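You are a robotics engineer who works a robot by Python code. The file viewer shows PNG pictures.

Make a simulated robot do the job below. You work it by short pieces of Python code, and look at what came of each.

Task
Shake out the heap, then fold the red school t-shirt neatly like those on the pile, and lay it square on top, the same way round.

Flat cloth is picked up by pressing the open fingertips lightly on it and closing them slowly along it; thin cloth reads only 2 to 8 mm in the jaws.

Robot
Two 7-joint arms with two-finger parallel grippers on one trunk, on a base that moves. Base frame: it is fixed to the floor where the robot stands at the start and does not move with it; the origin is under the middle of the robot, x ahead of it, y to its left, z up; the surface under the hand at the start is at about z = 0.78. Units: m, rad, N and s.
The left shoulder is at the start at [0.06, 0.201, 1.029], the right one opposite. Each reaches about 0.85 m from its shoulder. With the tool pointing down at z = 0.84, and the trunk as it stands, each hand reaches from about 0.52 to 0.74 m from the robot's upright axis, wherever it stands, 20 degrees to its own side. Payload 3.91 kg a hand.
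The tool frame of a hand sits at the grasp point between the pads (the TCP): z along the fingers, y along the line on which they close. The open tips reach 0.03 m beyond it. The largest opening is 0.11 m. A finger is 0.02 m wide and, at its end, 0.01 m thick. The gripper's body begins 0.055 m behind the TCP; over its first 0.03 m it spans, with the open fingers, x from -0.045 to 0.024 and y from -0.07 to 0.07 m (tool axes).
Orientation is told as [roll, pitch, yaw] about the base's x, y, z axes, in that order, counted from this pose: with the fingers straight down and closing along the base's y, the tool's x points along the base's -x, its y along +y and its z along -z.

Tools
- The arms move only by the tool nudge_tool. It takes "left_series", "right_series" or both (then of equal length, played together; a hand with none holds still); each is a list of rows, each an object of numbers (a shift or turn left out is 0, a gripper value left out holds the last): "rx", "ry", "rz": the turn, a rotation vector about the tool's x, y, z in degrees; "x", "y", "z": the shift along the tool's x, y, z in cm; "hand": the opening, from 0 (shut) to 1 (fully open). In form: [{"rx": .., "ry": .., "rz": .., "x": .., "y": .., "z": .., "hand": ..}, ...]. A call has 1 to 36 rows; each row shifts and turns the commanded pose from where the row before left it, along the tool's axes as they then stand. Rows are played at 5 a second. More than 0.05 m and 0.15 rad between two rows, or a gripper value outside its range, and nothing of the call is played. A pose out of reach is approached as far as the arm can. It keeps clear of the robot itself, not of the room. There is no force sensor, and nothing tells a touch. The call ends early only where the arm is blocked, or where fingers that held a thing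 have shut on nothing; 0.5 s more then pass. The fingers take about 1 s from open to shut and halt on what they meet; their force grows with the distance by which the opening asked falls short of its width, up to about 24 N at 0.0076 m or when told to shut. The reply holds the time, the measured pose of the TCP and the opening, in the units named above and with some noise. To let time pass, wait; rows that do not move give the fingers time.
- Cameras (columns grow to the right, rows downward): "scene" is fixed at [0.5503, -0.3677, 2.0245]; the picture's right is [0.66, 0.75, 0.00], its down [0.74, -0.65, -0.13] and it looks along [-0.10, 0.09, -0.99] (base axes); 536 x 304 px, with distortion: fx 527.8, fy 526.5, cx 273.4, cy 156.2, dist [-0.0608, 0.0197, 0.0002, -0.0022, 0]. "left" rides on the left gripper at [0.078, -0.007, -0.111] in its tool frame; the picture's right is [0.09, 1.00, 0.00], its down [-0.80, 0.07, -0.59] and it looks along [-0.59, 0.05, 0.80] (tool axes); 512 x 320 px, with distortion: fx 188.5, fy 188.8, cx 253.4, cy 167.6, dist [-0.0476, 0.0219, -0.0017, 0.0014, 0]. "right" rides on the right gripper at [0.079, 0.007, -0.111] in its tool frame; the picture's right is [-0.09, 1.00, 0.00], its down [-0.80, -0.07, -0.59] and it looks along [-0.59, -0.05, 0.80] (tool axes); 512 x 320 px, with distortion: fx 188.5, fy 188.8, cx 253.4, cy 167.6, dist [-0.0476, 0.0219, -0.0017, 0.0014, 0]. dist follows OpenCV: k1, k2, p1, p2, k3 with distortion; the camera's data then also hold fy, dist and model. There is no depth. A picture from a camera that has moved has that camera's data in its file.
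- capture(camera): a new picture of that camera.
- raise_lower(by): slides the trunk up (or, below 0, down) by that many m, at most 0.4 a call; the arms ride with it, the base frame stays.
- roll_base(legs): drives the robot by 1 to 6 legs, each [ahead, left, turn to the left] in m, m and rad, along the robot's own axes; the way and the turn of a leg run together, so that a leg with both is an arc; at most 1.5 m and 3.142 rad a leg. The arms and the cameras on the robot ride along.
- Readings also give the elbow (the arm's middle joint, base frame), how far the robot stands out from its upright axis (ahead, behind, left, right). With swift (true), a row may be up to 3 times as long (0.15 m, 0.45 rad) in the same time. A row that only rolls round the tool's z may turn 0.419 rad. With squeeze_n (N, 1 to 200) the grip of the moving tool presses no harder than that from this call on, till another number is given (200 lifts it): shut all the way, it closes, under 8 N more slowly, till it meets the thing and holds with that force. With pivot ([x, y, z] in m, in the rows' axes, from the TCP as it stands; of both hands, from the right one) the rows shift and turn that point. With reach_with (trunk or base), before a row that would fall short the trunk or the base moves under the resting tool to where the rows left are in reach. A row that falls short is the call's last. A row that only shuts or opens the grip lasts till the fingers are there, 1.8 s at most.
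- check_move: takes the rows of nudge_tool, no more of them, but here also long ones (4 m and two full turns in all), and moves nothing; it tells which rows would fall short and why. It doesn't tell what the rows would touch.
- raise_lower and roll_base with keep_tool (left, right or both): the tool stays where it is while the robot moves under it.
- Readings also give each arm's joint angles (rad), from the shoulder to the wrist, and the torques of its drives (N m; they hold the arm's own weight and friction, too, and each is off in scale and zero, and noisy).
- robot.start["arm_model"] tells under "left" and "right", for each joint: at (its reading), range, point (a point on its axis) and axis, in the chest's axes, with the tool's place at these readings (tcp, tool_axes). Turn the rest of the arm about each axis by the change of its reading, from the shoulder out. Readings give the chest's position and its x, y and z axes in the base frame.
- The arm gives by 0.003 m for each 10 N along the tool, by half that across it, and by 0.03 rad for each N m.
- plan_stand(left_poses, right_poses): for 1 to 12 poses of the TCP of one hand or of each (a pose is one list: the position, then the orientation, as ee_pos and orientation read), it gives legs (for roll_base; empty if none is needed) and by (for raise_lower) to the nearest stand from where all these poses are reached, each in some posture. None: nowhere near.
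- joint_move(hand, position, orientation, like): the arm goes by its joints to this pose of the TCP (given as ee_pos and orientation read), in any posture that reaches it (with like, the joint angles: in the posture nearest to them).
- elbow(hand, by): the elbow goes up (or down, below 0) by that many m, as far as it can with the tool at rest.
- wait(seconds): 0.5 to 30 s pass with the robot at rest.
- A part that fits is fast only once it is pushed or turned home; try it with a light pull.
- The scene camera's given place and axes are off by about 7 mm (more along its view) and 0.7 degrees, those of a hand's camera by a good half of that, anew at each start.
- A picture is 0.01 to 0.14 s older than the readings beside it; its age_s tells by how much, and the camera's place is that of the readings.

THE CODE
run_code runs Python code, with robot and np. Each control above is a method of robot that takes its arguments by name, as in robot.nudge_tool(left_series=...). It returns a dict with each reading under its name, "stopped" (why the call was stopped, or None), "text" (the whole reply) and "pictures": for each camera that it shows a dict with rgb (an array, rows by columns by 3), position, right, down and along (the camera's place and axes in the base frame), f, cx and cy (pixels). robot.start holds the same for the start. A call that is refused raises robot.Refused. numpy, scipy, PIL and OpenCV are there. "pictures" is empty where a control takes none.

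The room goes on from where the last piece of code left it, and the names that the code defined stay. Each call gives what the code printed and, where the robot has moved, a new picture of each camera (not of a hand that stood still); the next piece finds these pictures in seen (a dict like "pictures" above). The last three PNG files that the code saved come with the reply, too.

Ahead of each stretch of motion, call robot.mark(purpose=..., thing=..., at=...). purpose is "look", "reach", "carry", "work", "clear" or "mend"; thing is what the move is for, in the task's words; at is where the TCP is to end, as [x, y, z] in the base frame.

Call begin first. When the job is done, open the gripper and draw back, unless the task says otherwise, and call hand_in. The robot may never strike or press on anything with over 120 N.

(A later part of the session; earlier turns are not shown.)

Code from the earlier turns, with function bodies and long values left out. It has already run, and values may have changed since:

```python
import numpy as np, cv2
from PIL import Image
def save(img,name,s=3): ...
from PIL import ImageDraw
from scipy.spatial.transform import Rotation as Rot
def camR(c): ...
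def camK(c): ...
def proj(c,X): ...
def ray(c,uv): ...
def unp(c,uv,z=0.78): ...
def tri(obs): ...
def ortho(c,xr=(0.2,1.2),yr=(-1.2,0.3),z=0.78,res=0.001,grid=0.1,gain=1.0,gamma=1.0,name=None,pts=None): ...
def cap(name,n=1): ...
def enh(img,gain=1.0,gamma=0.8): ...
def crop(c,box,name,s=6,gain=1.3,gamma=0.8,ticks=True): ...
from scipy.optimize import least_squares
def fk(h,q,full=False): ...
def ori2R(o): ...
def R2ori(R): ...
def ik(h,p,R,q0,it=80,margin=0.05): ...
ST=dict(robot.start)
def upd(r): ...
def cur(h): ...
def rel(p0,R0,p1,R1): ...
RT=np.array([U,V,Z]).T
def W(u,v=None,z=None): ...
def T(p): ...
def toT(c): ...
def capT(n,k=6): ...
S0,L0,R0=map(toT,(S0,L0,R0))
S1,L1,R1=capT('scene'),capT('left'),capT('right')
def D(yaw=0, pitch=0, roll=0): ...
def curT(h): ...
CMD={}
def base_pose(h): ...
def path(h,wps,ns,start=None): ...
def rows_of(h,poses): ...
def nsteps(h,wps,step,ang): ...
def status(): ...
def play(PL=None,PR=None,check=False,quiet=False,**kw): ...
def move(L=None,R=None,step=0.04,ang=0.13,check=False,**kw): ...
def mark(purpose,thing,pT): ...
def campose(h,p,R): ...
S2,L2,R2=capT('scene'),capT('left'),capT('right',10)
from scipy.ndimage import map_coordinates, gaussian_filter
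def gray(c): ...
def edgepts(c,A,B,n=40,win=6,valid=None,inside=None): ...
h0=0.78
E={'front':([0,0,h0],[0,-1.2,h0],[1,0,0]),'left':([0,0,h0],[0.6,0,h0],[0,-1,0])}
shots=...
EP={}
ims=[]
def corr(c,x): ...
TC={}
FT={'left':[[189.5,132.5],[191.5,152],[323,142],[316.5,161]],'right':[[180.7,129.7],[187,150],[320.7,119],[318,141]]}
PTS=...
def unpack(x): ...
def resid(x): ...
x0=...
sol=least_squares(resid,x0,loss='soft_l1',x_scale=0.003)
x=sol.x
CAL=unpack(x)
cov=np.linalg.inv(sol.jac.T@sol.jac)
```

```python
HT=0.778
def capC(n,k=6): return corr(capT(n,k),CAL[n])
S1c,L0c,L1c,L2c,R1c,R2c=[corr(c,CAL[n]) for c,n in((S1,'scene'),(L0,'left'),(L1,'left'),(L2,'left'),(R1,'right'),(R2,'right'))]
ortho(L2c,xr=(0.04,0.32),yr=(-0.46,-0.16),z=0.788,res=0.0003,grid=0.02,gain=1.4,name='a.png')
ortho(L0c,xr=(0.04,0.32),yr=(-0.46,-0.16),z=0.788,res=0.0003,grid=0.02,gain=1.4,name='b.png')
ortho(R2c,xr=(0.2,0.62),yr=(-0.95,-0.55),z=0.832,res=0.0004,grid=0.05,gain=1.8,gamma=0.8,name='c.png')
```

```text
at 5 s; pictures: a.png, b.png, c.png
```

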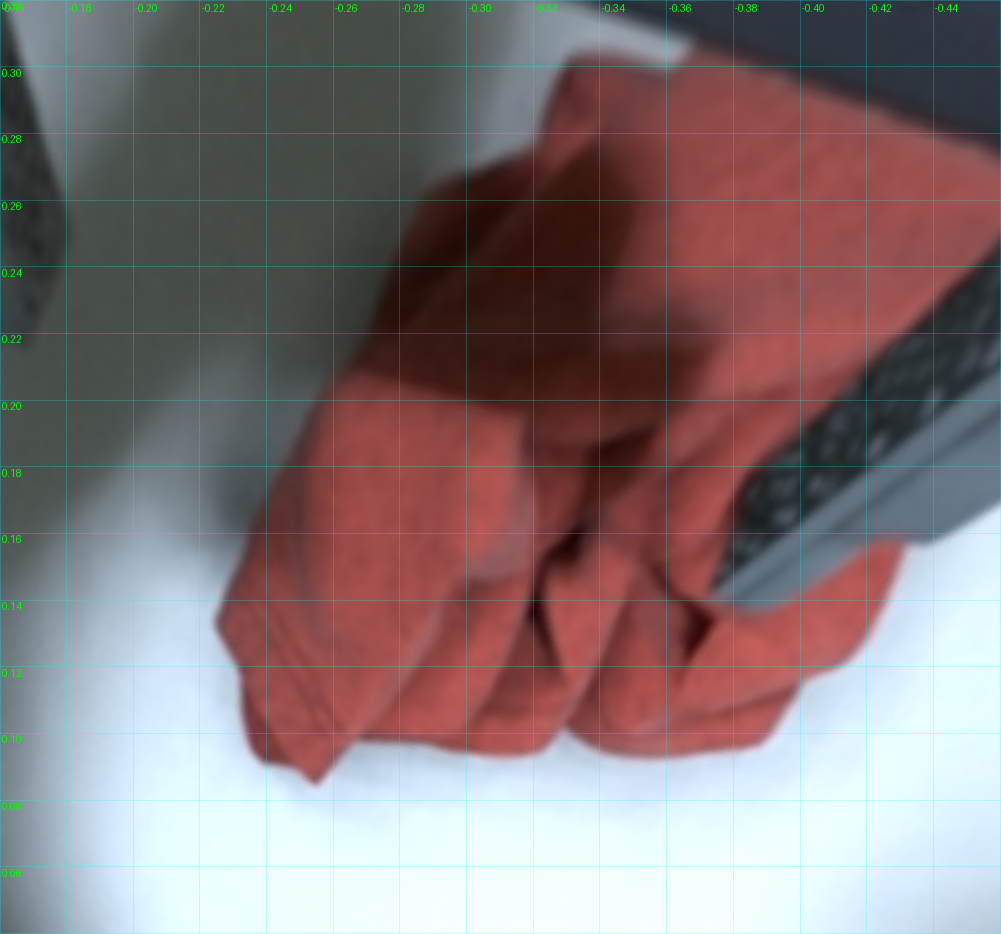

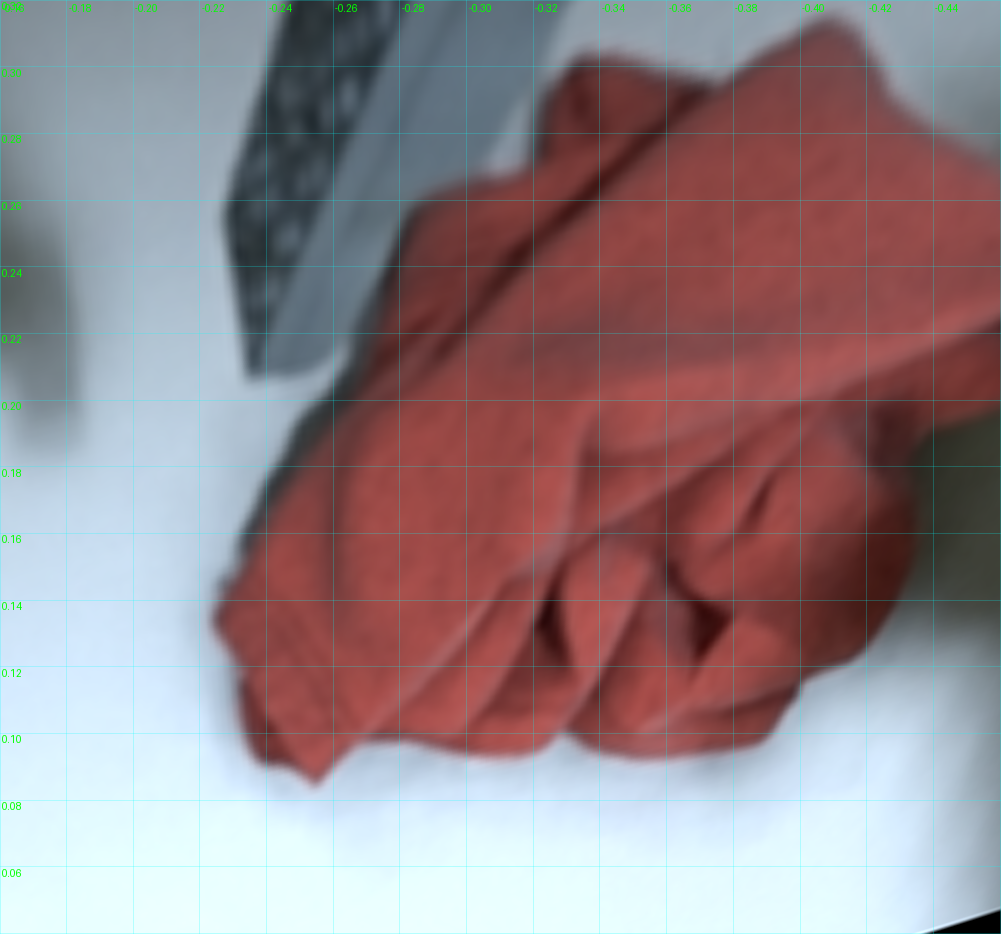

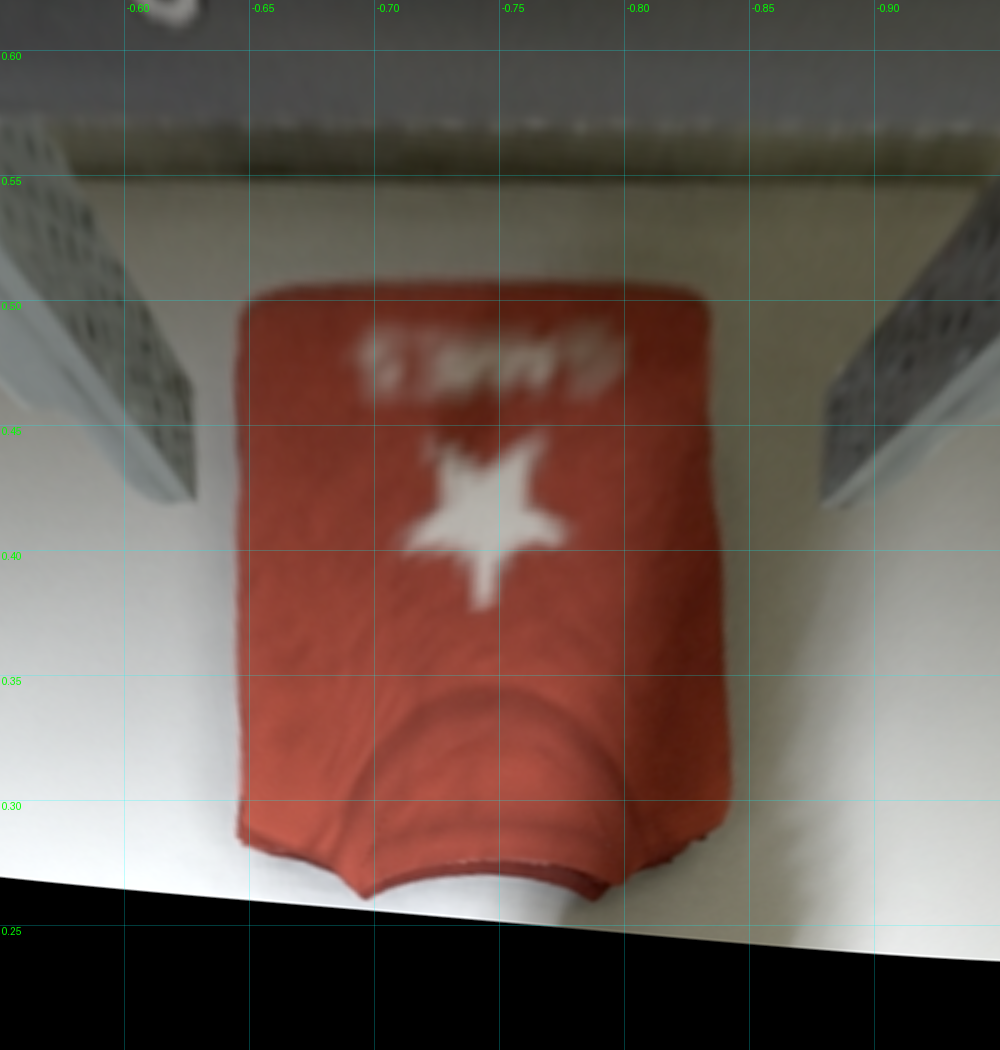

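```python
Rg=D(-57,0); g=np.array([0.121,-0.251,0.816])
Lw=[(g+[0,0,0.05],Rg,0.38),(g,Rg,0.38,0.02)]
Rw=[([0.13,-0.68,1.0],D(38,40)),([0.07,-0.66,0.99],D(50,55))]
move(L=Lw,R=Rw,check=True)
# later lift, by the model
ch=T(ST['chest position'])
def toChest(p,R,chz=None):
    cp=np.array(ST['chest position'],float); A=np.array(ST['chest axes']).T
    if chz: cp[2]=chz
    return A.T@(W(p)-cp),A.T@RT@R
def ikT(h,p,R,q0=None,chz=None):
    q,e=ik(h,*toChest(p,R,chz),q0 if q0 is not None else ST[h+'_joint angles']); return q,e
for p,R in(([0.25,-0.28,1.38],D(-45,60)),([0.25,-0.28,1.42],D(-35,75)),([0.22,-0.28,1.35],D(-45,45))):
    print(ikT('left',p,R,chz=1.14))
print(ikT('right',*Rw[1]))
```

```text
10 rows: every row is in reach
(array([-0.2124,  0.2092, -0.001 ,  1.3458,  0.3693,  0.8336, -0.852 ]), np.float64(2.765069808401951e-05))
(array([-0.3596,  0.1091, -0.116 ,  1.5053,  0.5381,  0.4747, -0.9074]), np.float64(5.079896181475095e-06))
(array([-0.2991,  0.2079, -0.0216,  1.3352,  0.1001,  1.0242, -0.6334]), np.float64(5.093199361391897e-05))
(array([ 0.554 ,  0.0566, -0.0773,  2.2032,  0.9463,  0.8923, -2.2378]), np.float64(0.00017714234968182953))
at 5 s; pictures: scene
```

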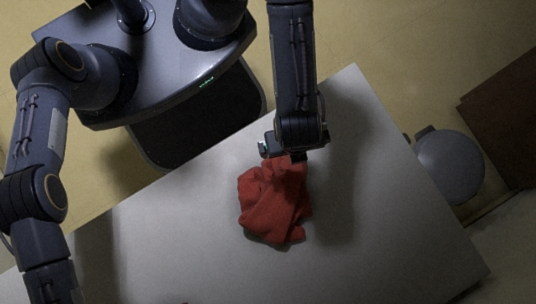

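```python
mark('reach','hem of the red t-shirt',g)
move(L=Lw,R=Rw)
La=capC('left',3)
def close(hs,o0,n=5,**kw):
    P_={h:[(*base_pose(h),o0*(1-(i+1)/n)) for i in range(n)] for h in hs}
    return play(P_.get('left'),P_.get('right'),**kw)
close(['left'],0.38,4)
Lb=capC('left',3); Rb=capC('right',4)
crop(La,(150,40,370,210),'a.png',5,gain=1.6);crop(Lb,(150,40,370,210),'b.png',5,gain=1.6);crop(Rb,(100,0,420,200),'c.png',4,gain=1.6)
```

```text
left pT [ 0.1214 -0.2499  0.8164] ypr [-57.   -0.   -0.2] open 0.0416 q [-0.209, 0.74, -0.101, 1.915, -0.504, 0.599, -0.429] elb [-0.03 -0.15  1.28]
right pT [ 0.0692 -0.6587  0.9917] ypr [49.8 54.8  0.1] open 0.1099 q [0.543, 0.042, -0.079, 2.211, 0.942, 0.885, -2.222] elb [-0.24 -0.72  1.34]
t 7.8 chest [-0.309 -0.398  1.029] stopped None
left pT [ 0.1213 -0.25    0.8163] ypr [-57.    0.1   0. ] open 0.0063 q [-0.213, 0.74, -0.105, 1.918, -0.508, 0.593, -0.424] elb [-0.03 -0.15  1.28]
right pT [ 0.0693 -0.6588  0.9916] ypr [49.8 54.8  0.1] open 0.1099 q [0.543, 0.044, -0.079, 2.21, 0.942, 0.885, -2.222] elb [-0.24 -0.72  1.34]
t 14.8 chest [-0.309 -0.398  1.029] stopped None
at 15 s; pictures: scene, right, left, a.png, b.png, c.png
```

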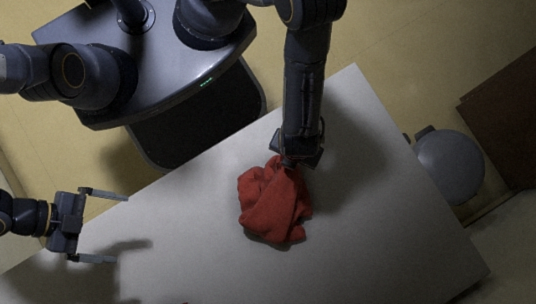

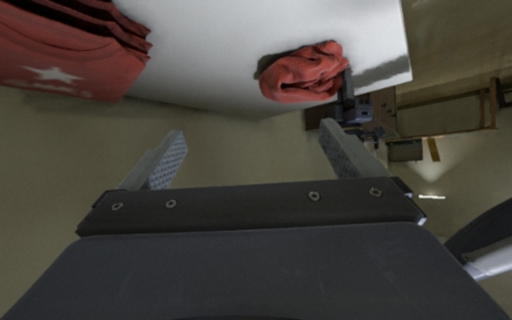

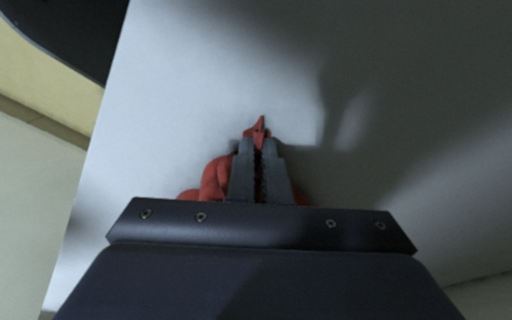

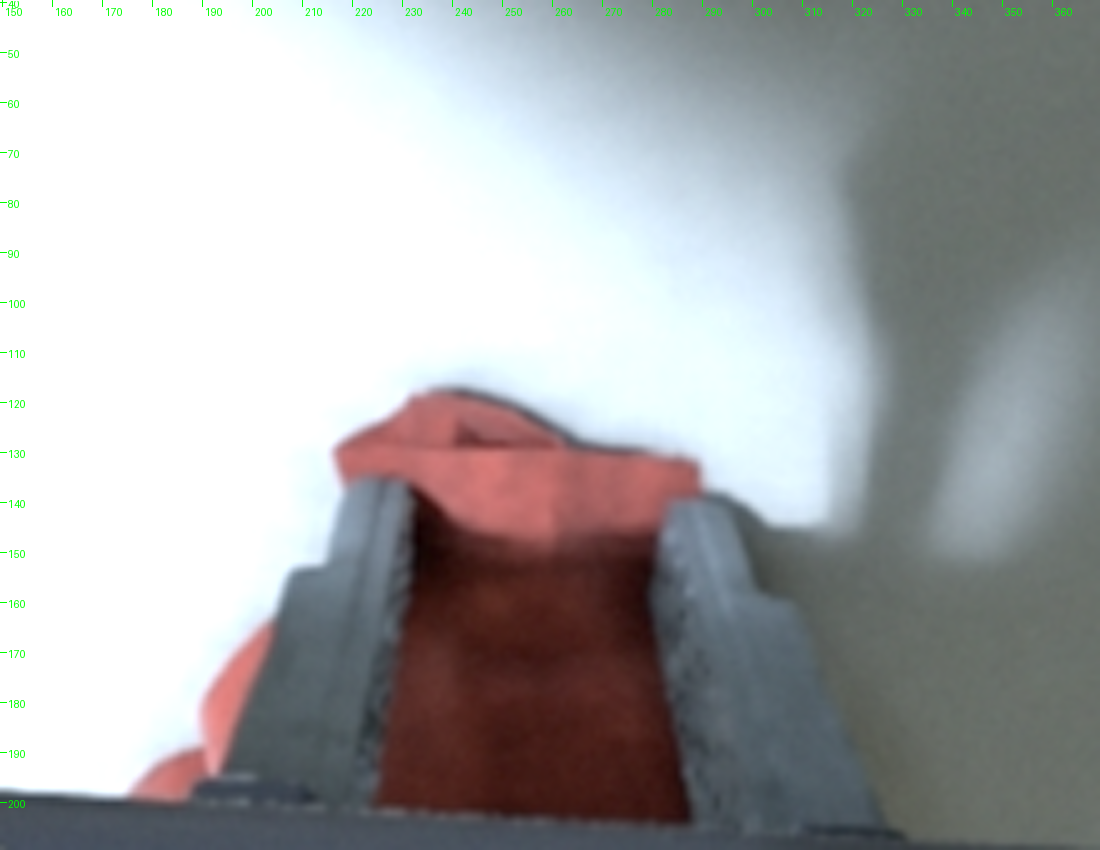

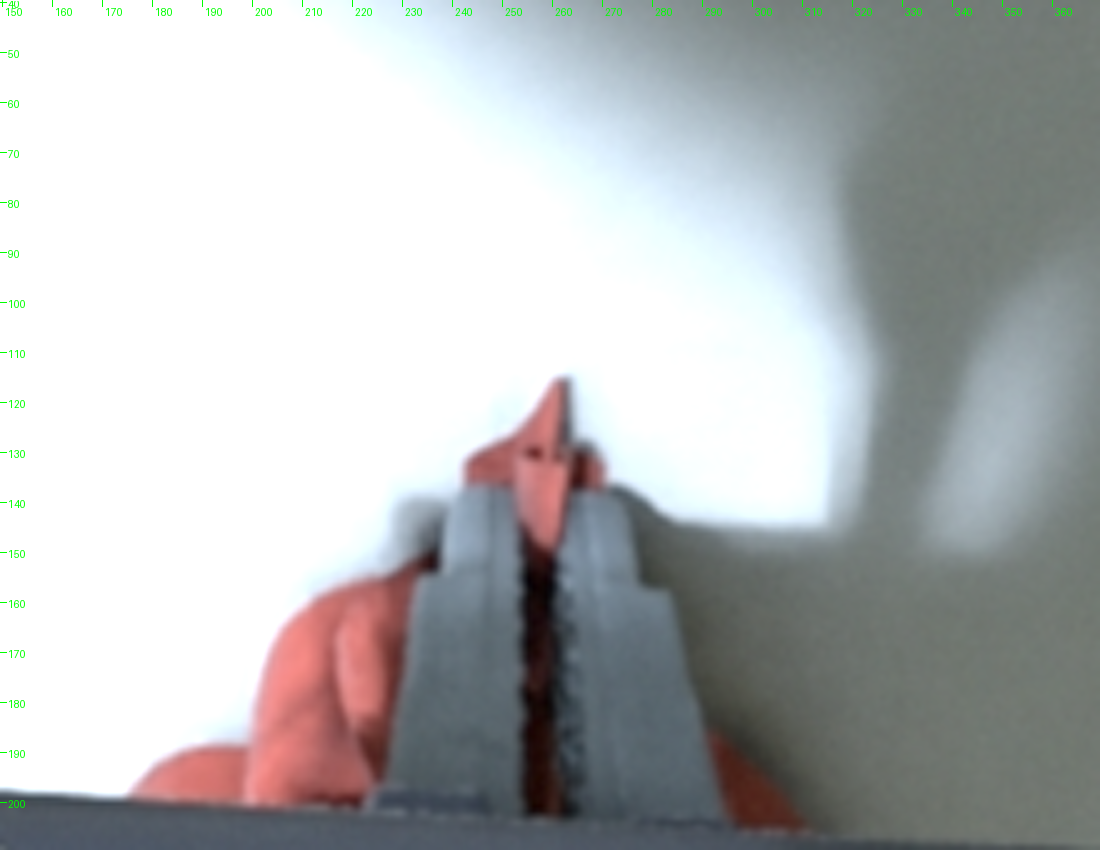

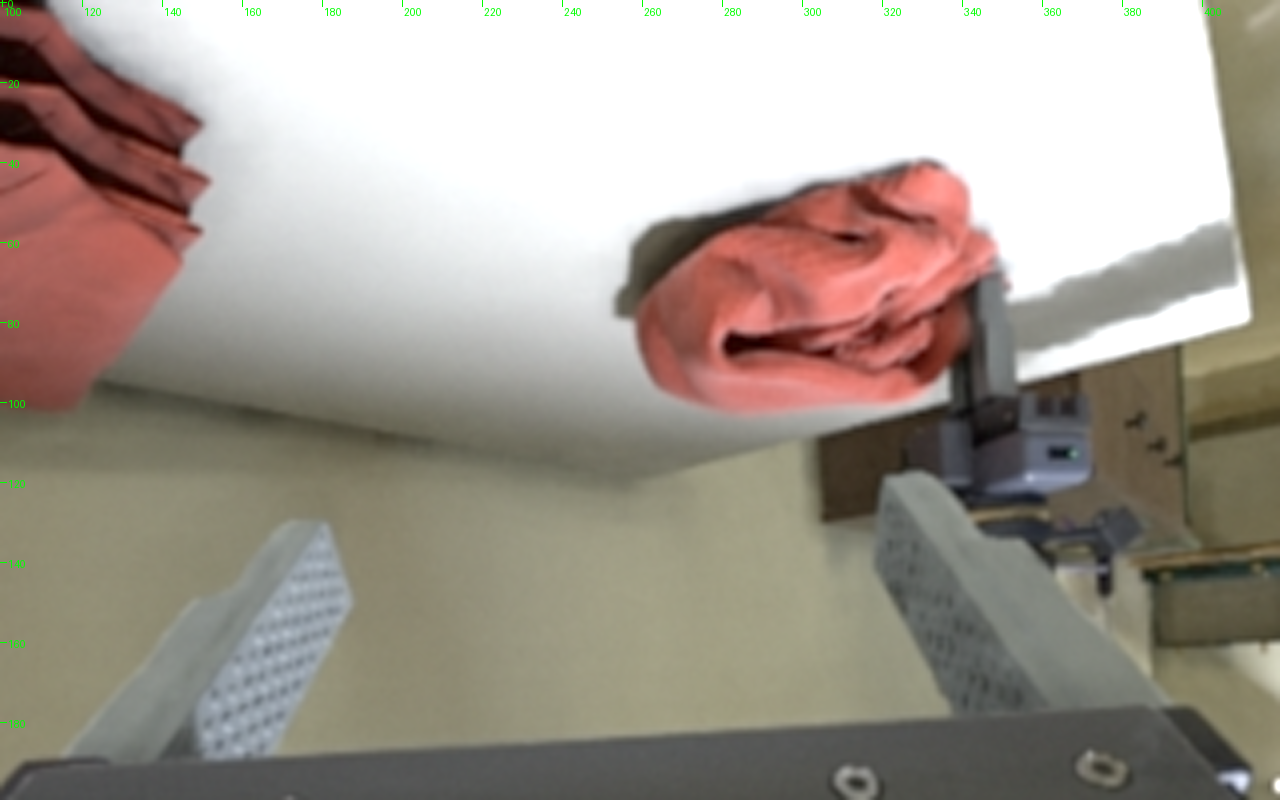

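```python
crop(Rb,(0,0,170,120),'a.png',8,gain=2.2)
mark('work','lift the red t-shirt to shake it out',[0.22,-0.30,1.38])
r=upd(robot.raise_lower(by=0.11)); CMD.clear(); status()
Lw=[([0.16,-0.28,1.10],D(-52,25)),([0.22,-0.30,1.38],D(-45,60))]
move(L=Lw,check=True)
move(L=Lw)
def view(c,name,s=3,gain=1.5,flip=True):
    a=cv2.resize(np.asarray(c['rgb'],np.float32),None,fx=s,fy=s,interpolation=cv2.INTER_CUBIC)
    if flip: a=a[::-1,::-1]
    Image.fromarray(enh(a,gain).astype(np.uint8)).save(name)
Ra=capC('right',4); Sa=capC('scene',4)
view(Ra,'b.png'); view(Sa,'c.png',flip=False)
```

```text
left pT [ 0.1216 -0.2502  0.9251] ypr [-56.9  -0.    0. ] open 0.0059 q [-0.218, 0.742, -0.112, 1.918, -0.501, 0.59, -0.429] elb [-0.03 -0.16  1.39]
right pT [ 0.0692 -0.6586  1.1006] ypr [49.7 54.8  0.2] open 0.1099 q [0.51, 0.044, -0.112, 2.213, 0.944, 0.887, -2.225] elb [-0.24 -0.72  1.45]
t 17.1 chest [-0.308 -0.398  1.138] stopped None
13 rows: every row is in reach
left pT [ 0.2181 -0.2999  1.3817] ypr [-45.1  60.2   0. ] open 0.0059 q [-0.002, 0.133, 0.319, 1.454, 0.243, 0.773, -0.726] elb [-0.21 -0.08  1.45]
right pT [ 0.0693 -0.6583  1.1011] ypr [49.8 54.8  0.1] open 0.1099 q [0.51, 0.044, -0.112, 2.211, 0.944, 0.885, -2.224] elb [-0.24 -0.72  1.45]
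t 21.0 chest [-0.309 -0.398  1.138] stopped None
at 22 s; pictures: scene, right, left, a.png, b.png, c.png
```

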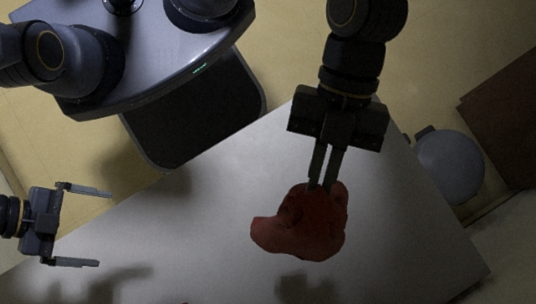

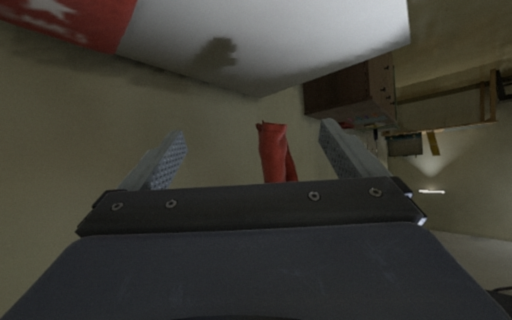

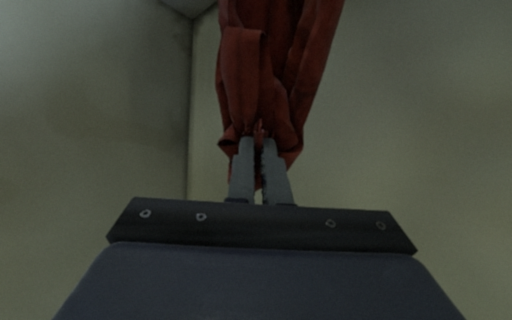

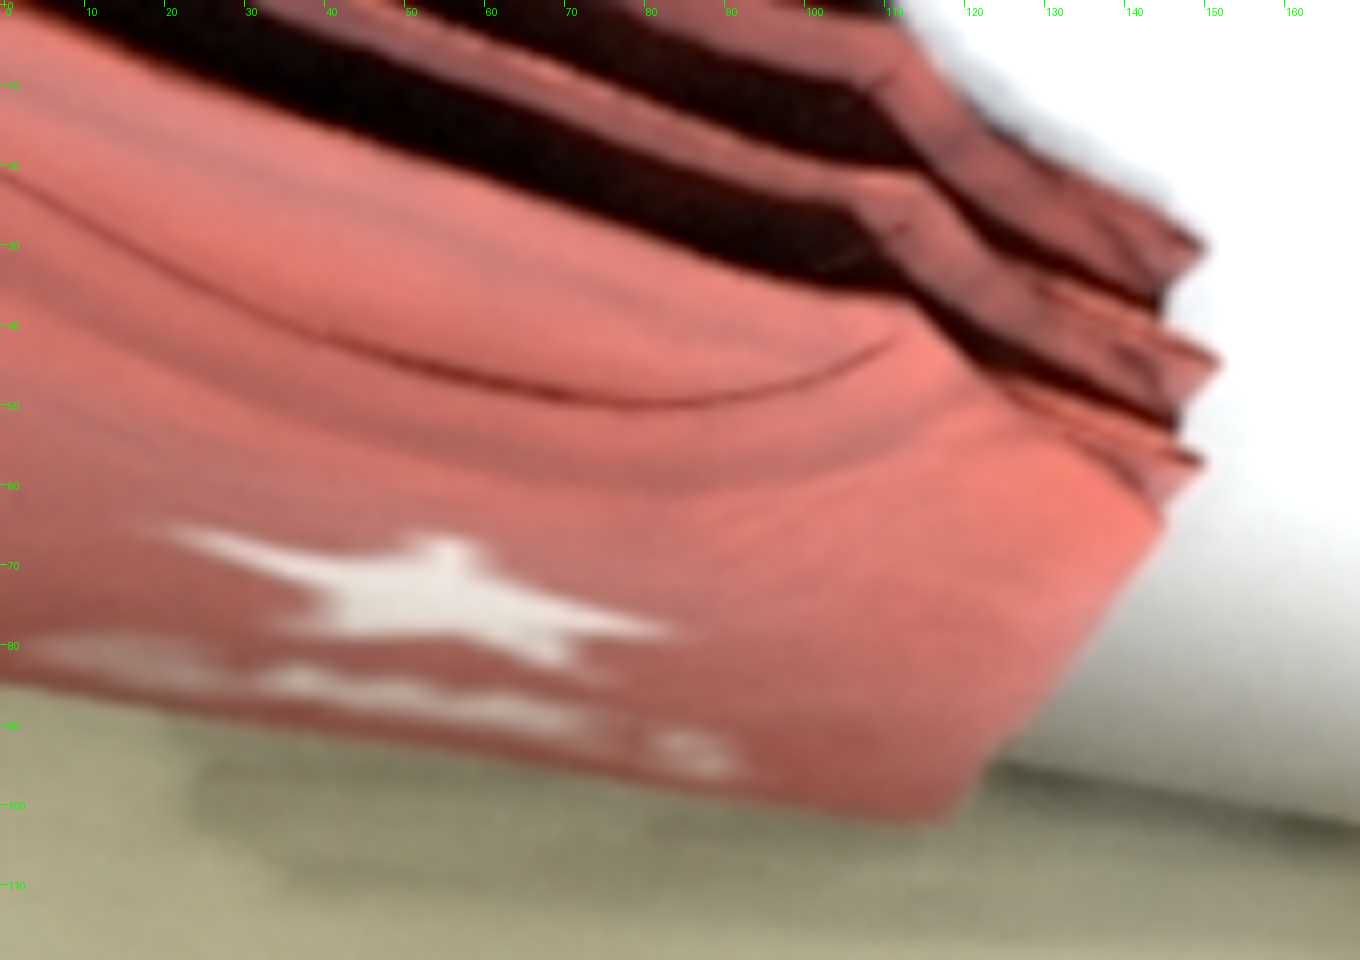

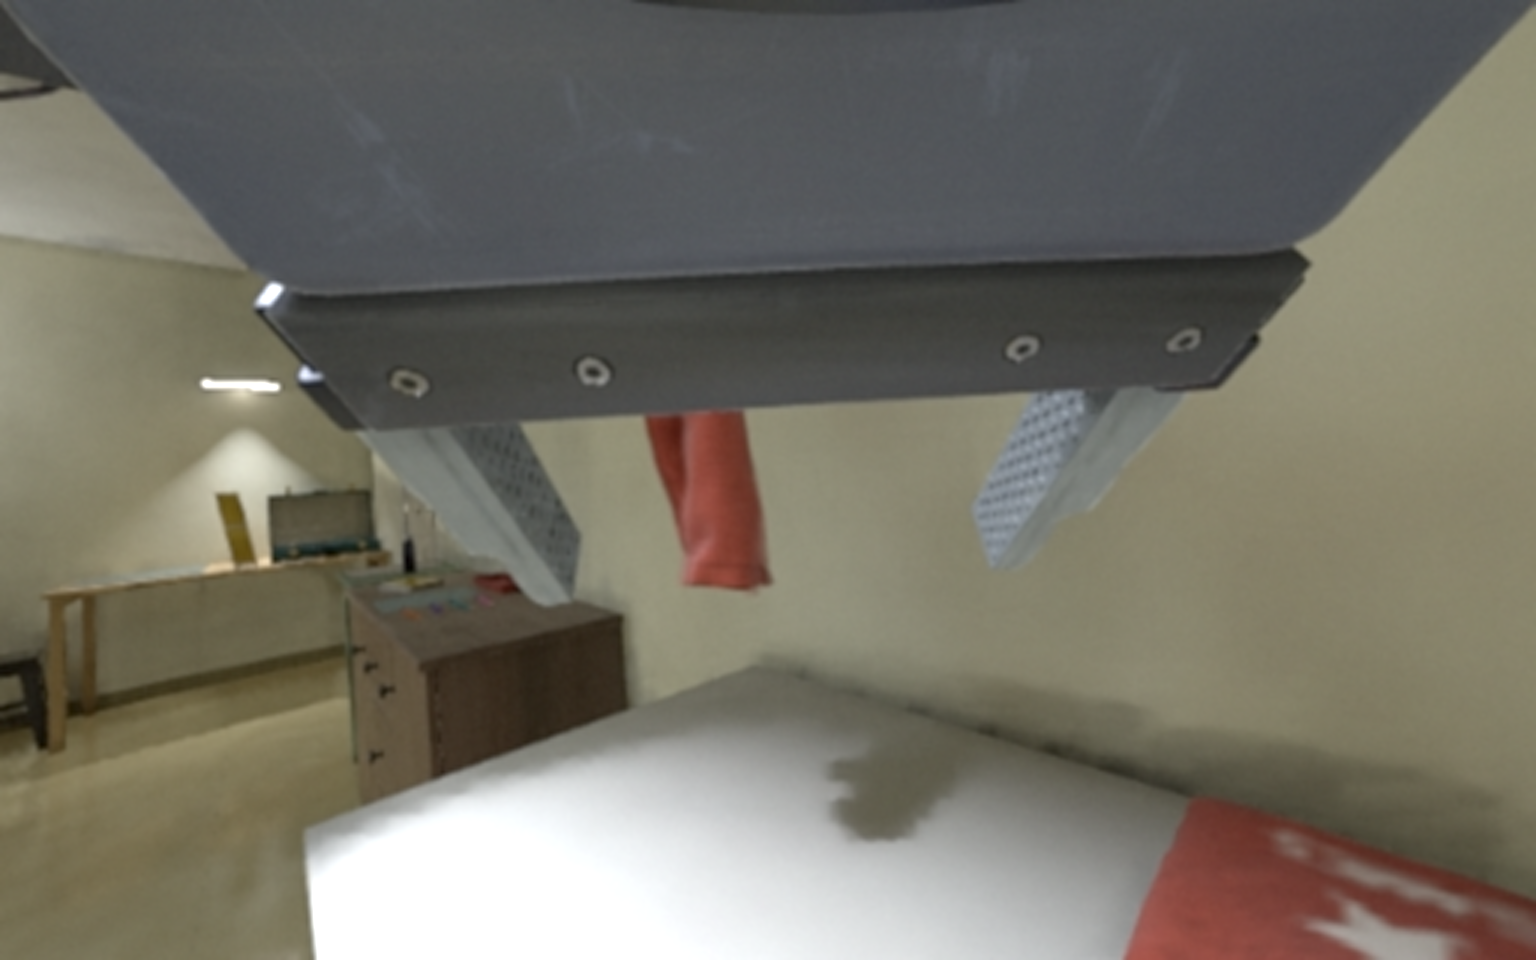

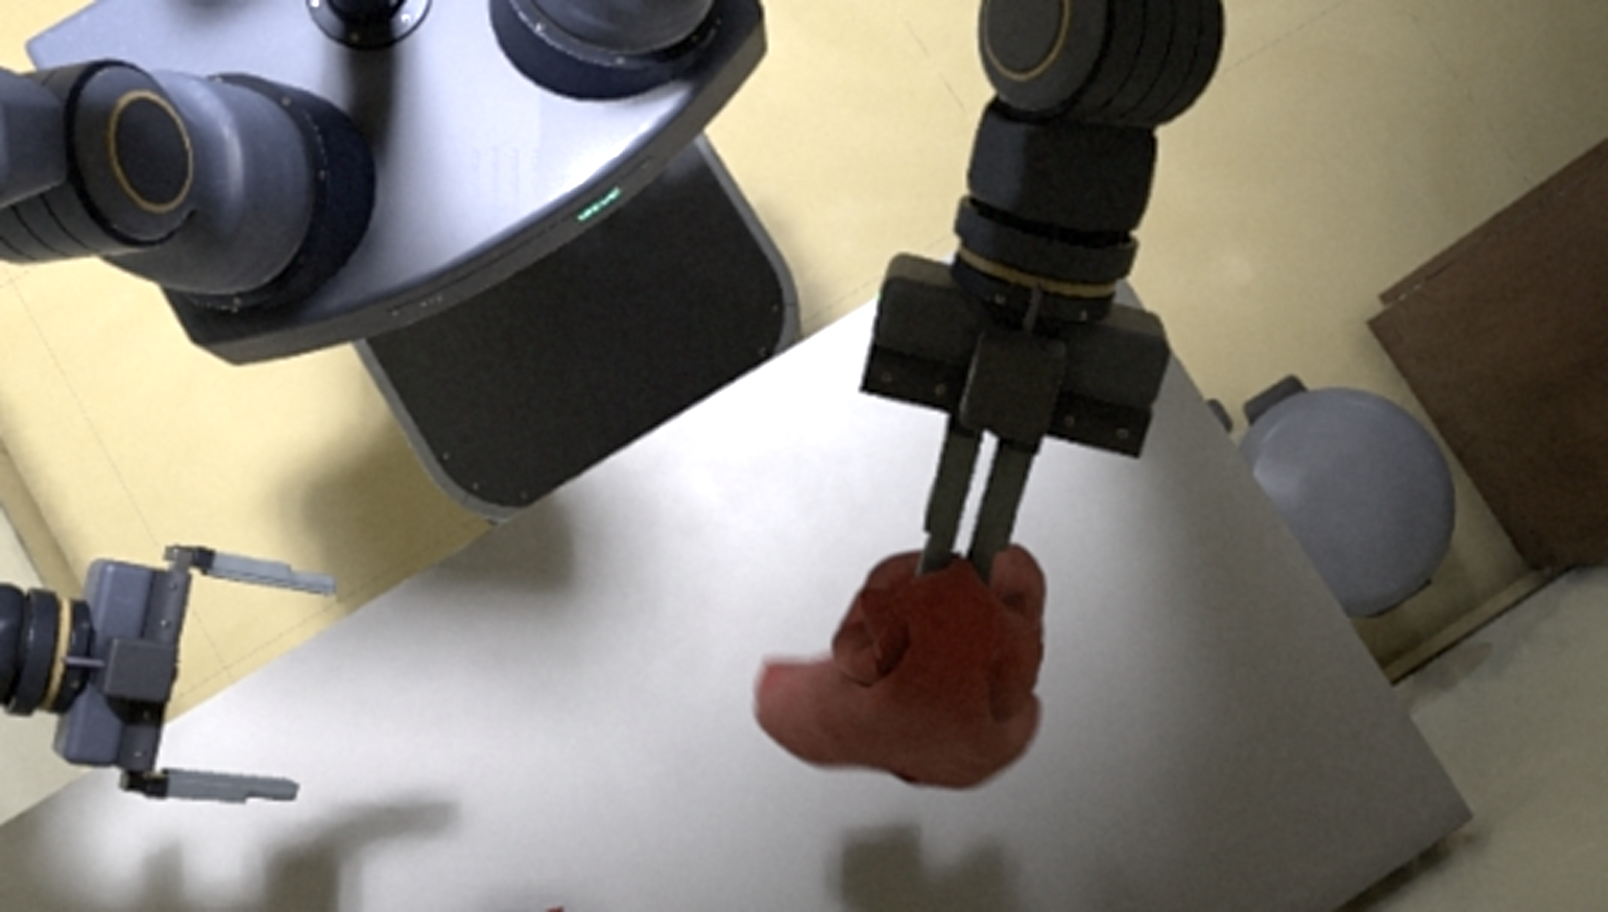

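```python
def cropf(c,box,name,s=6,gain=1.3,gamma=0.8):
    # crop, turned upright (180 deg), ticks in original pixel numbers
    x0,y0,x1,y1=box
    a=cv2.resize(np.asarray(c['rgb'],np.float32)[y0:y1,x0:x1],None,fx=s,fy=s,interpolation=cv2.INTER_CUBIC)[::-1,::-1]
    im=Image.fromarray(enh(a,gain,gamma).astype(np.uint8)); d=ImageDraw.Draw(im); st=10 if s>=5 else 20
    for x in range(-(-x0//st)*st,x1,st): X=im.width-(x-x0+.5)*s; d.line([(X,0),(X,6)],fill=(0,255,0)); d.text((X+2,6),str(x),fill=(0,255,0))
    for y in range(-(-y0//st)*st,y1,st): Y=im.height-(y-y0+.5)*s; d.line([(0,Y),(6,Y)],fill=(0,255,0)); d.text((8,Y-4),str(y),fill=(0,255,0))
    im.save(name)
La=capC('left',12); Ra=capC('right',12); Sa=capC('scene',12)
cropf(La,(190,0,370,205),'a.png',5,gain=2.6); cropf(Ra,(235,110,320,190),'b.png',12,gain=1.8); crop(Sa,(240,170,360,275),'c.png',9,gain=2.2)
print(tri([(Ra,[256,125]),(Sa,[297,258])]))
```

```text
(array([ 0.3138, -0.3738,  1.0056]), [array([-0.3,  0. ]), array([ 0.1, -0.4])])
at 22 s; pictures: a.png, b.png, c.png
```

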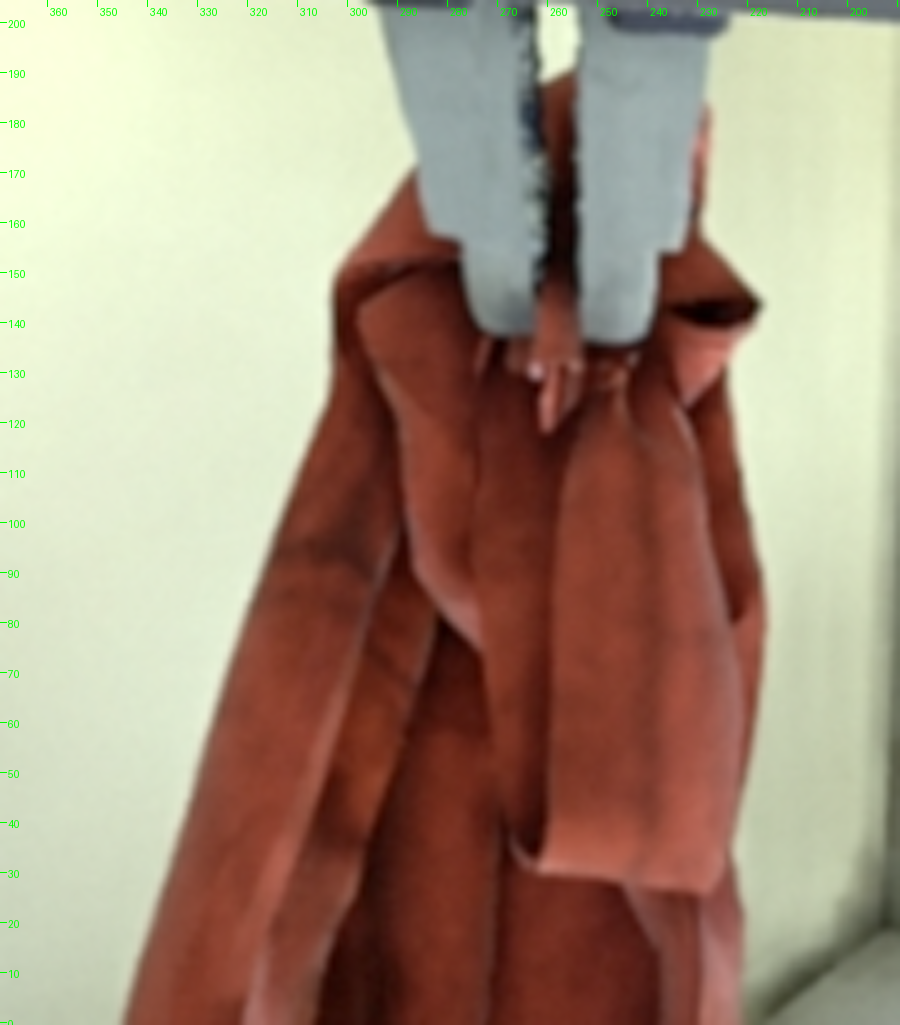

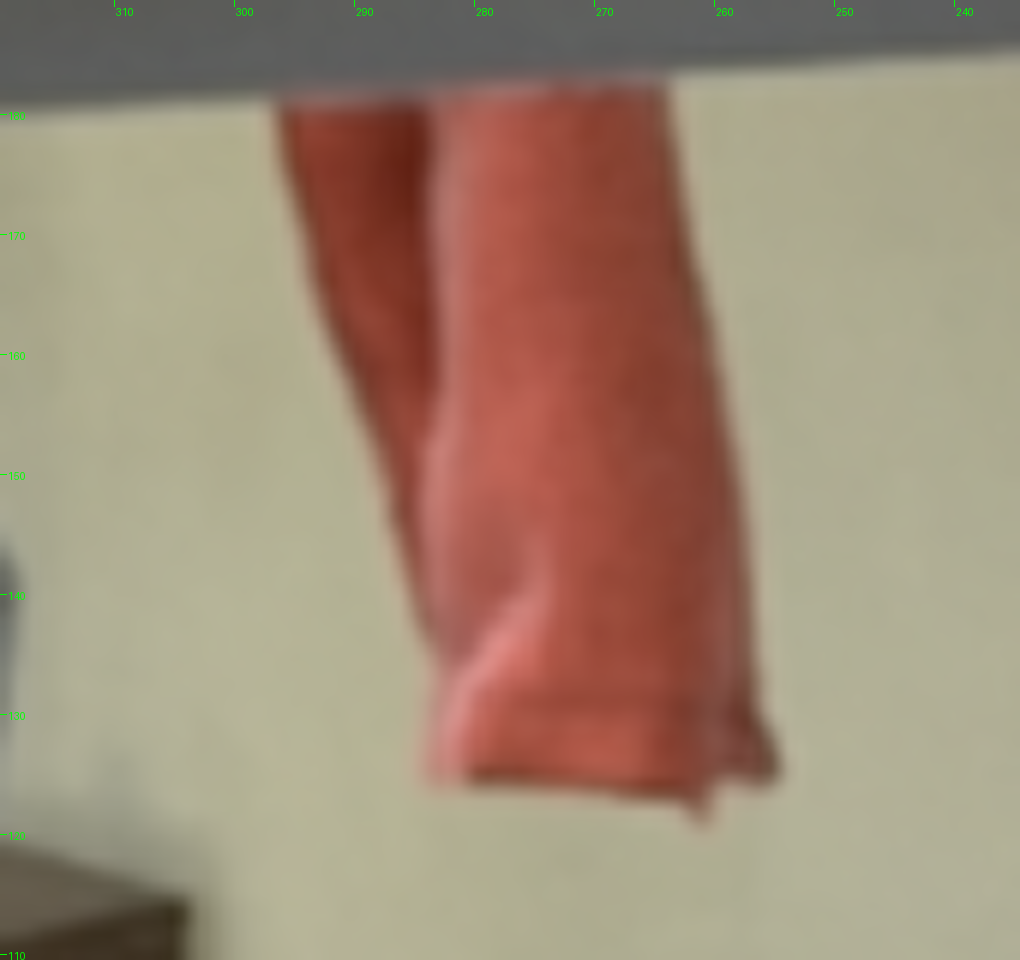

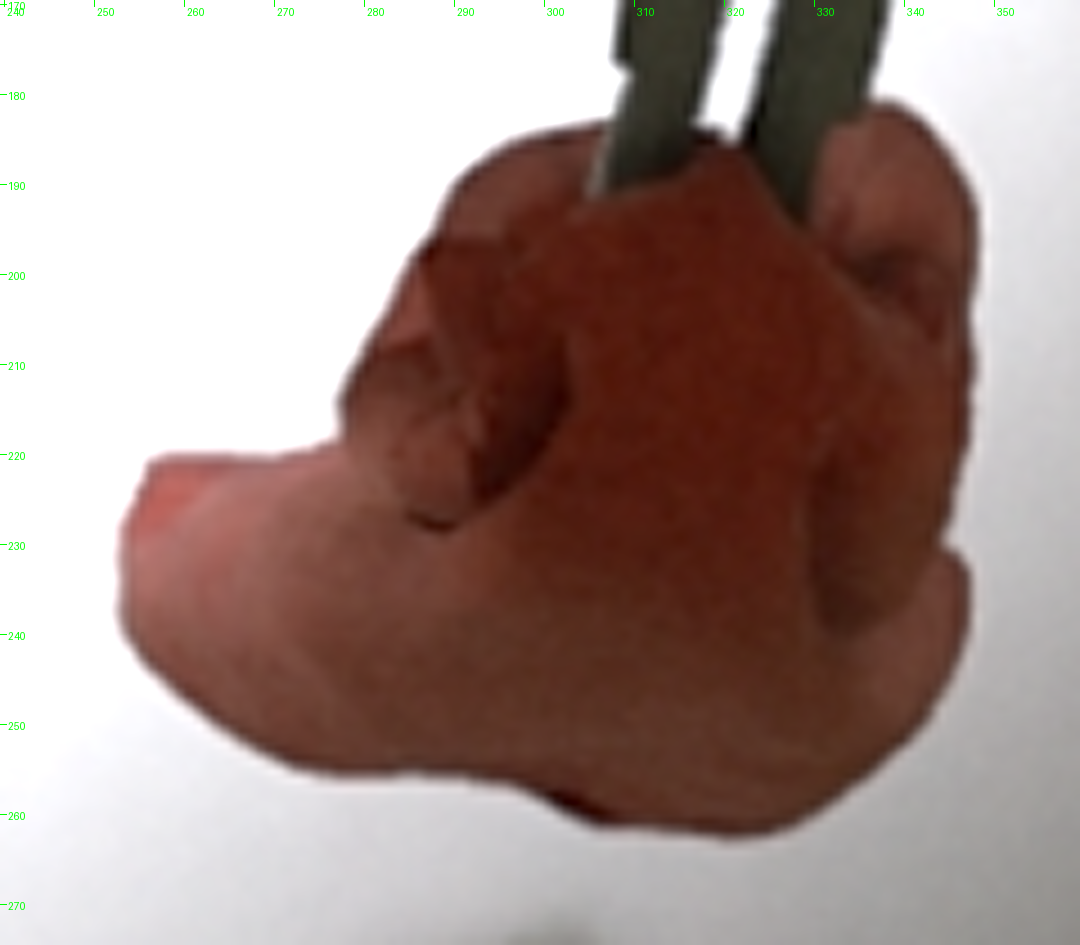

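```python
Lw=[([0.17,-0.30,1.20],D(12,55))]
Rw=[([0.02,-0.63,1.11],D(52,62))]
move(L=Lw,R=Rw,check=True)
c=corr(campose('right',*Rw[0]),CAL['right']); print(proj(c,[[0.2,-0.3,1.2],[0.22,-0.3,0.82],[0.22,-0.2,0.82],[0.22,-0.4,0.82]]))
mark('work','turn the red t-shirt to find its hem corners',Lw[0][0])
move(L=Lw,R=Rw,step=0.03,ang=0.1)
La=capC('left',8); Ra=capC('right',12); Sa=capC('scene',8)
cropf(La,(150,0,390,205),'a.png',5,gain=2.2); cropf(Ra,(200,20,370,200),'b.png',6,gain=1.8); crop(Sa,(200,130,380,290),'c.png',7,gain=2.0)
```

```text
8 rows: every row is in reach
[[283.1635 175.059 ]
 [268.452   24.2643]
 [288.8171  38.4065]
 [240.3826   4.802 ]]
left pT [ 0.1675 -0.2999  1.2012] ypr [12.  55.2 -0.1] open 0.0056 q [-0.466, 0.251, 0.213, 2.047, -1.501, 0.934, 1.742] elb [-0.18 -0.12  1.46]
right pT [ 0.0197 -0.6301  1.1106] ypr [52.2 62.  -0.3] open 0.1099 q [0.56, -0.054, -0.166, 2.377, 1.023, 1.012, -2.416] elb [-0.26 -0.71  1.46]
t 24.9 chest [-0.309 -0.398  1.138] stopped None
at 27 s; pictures: scene, right, left, a.png, b.png, c.png
```

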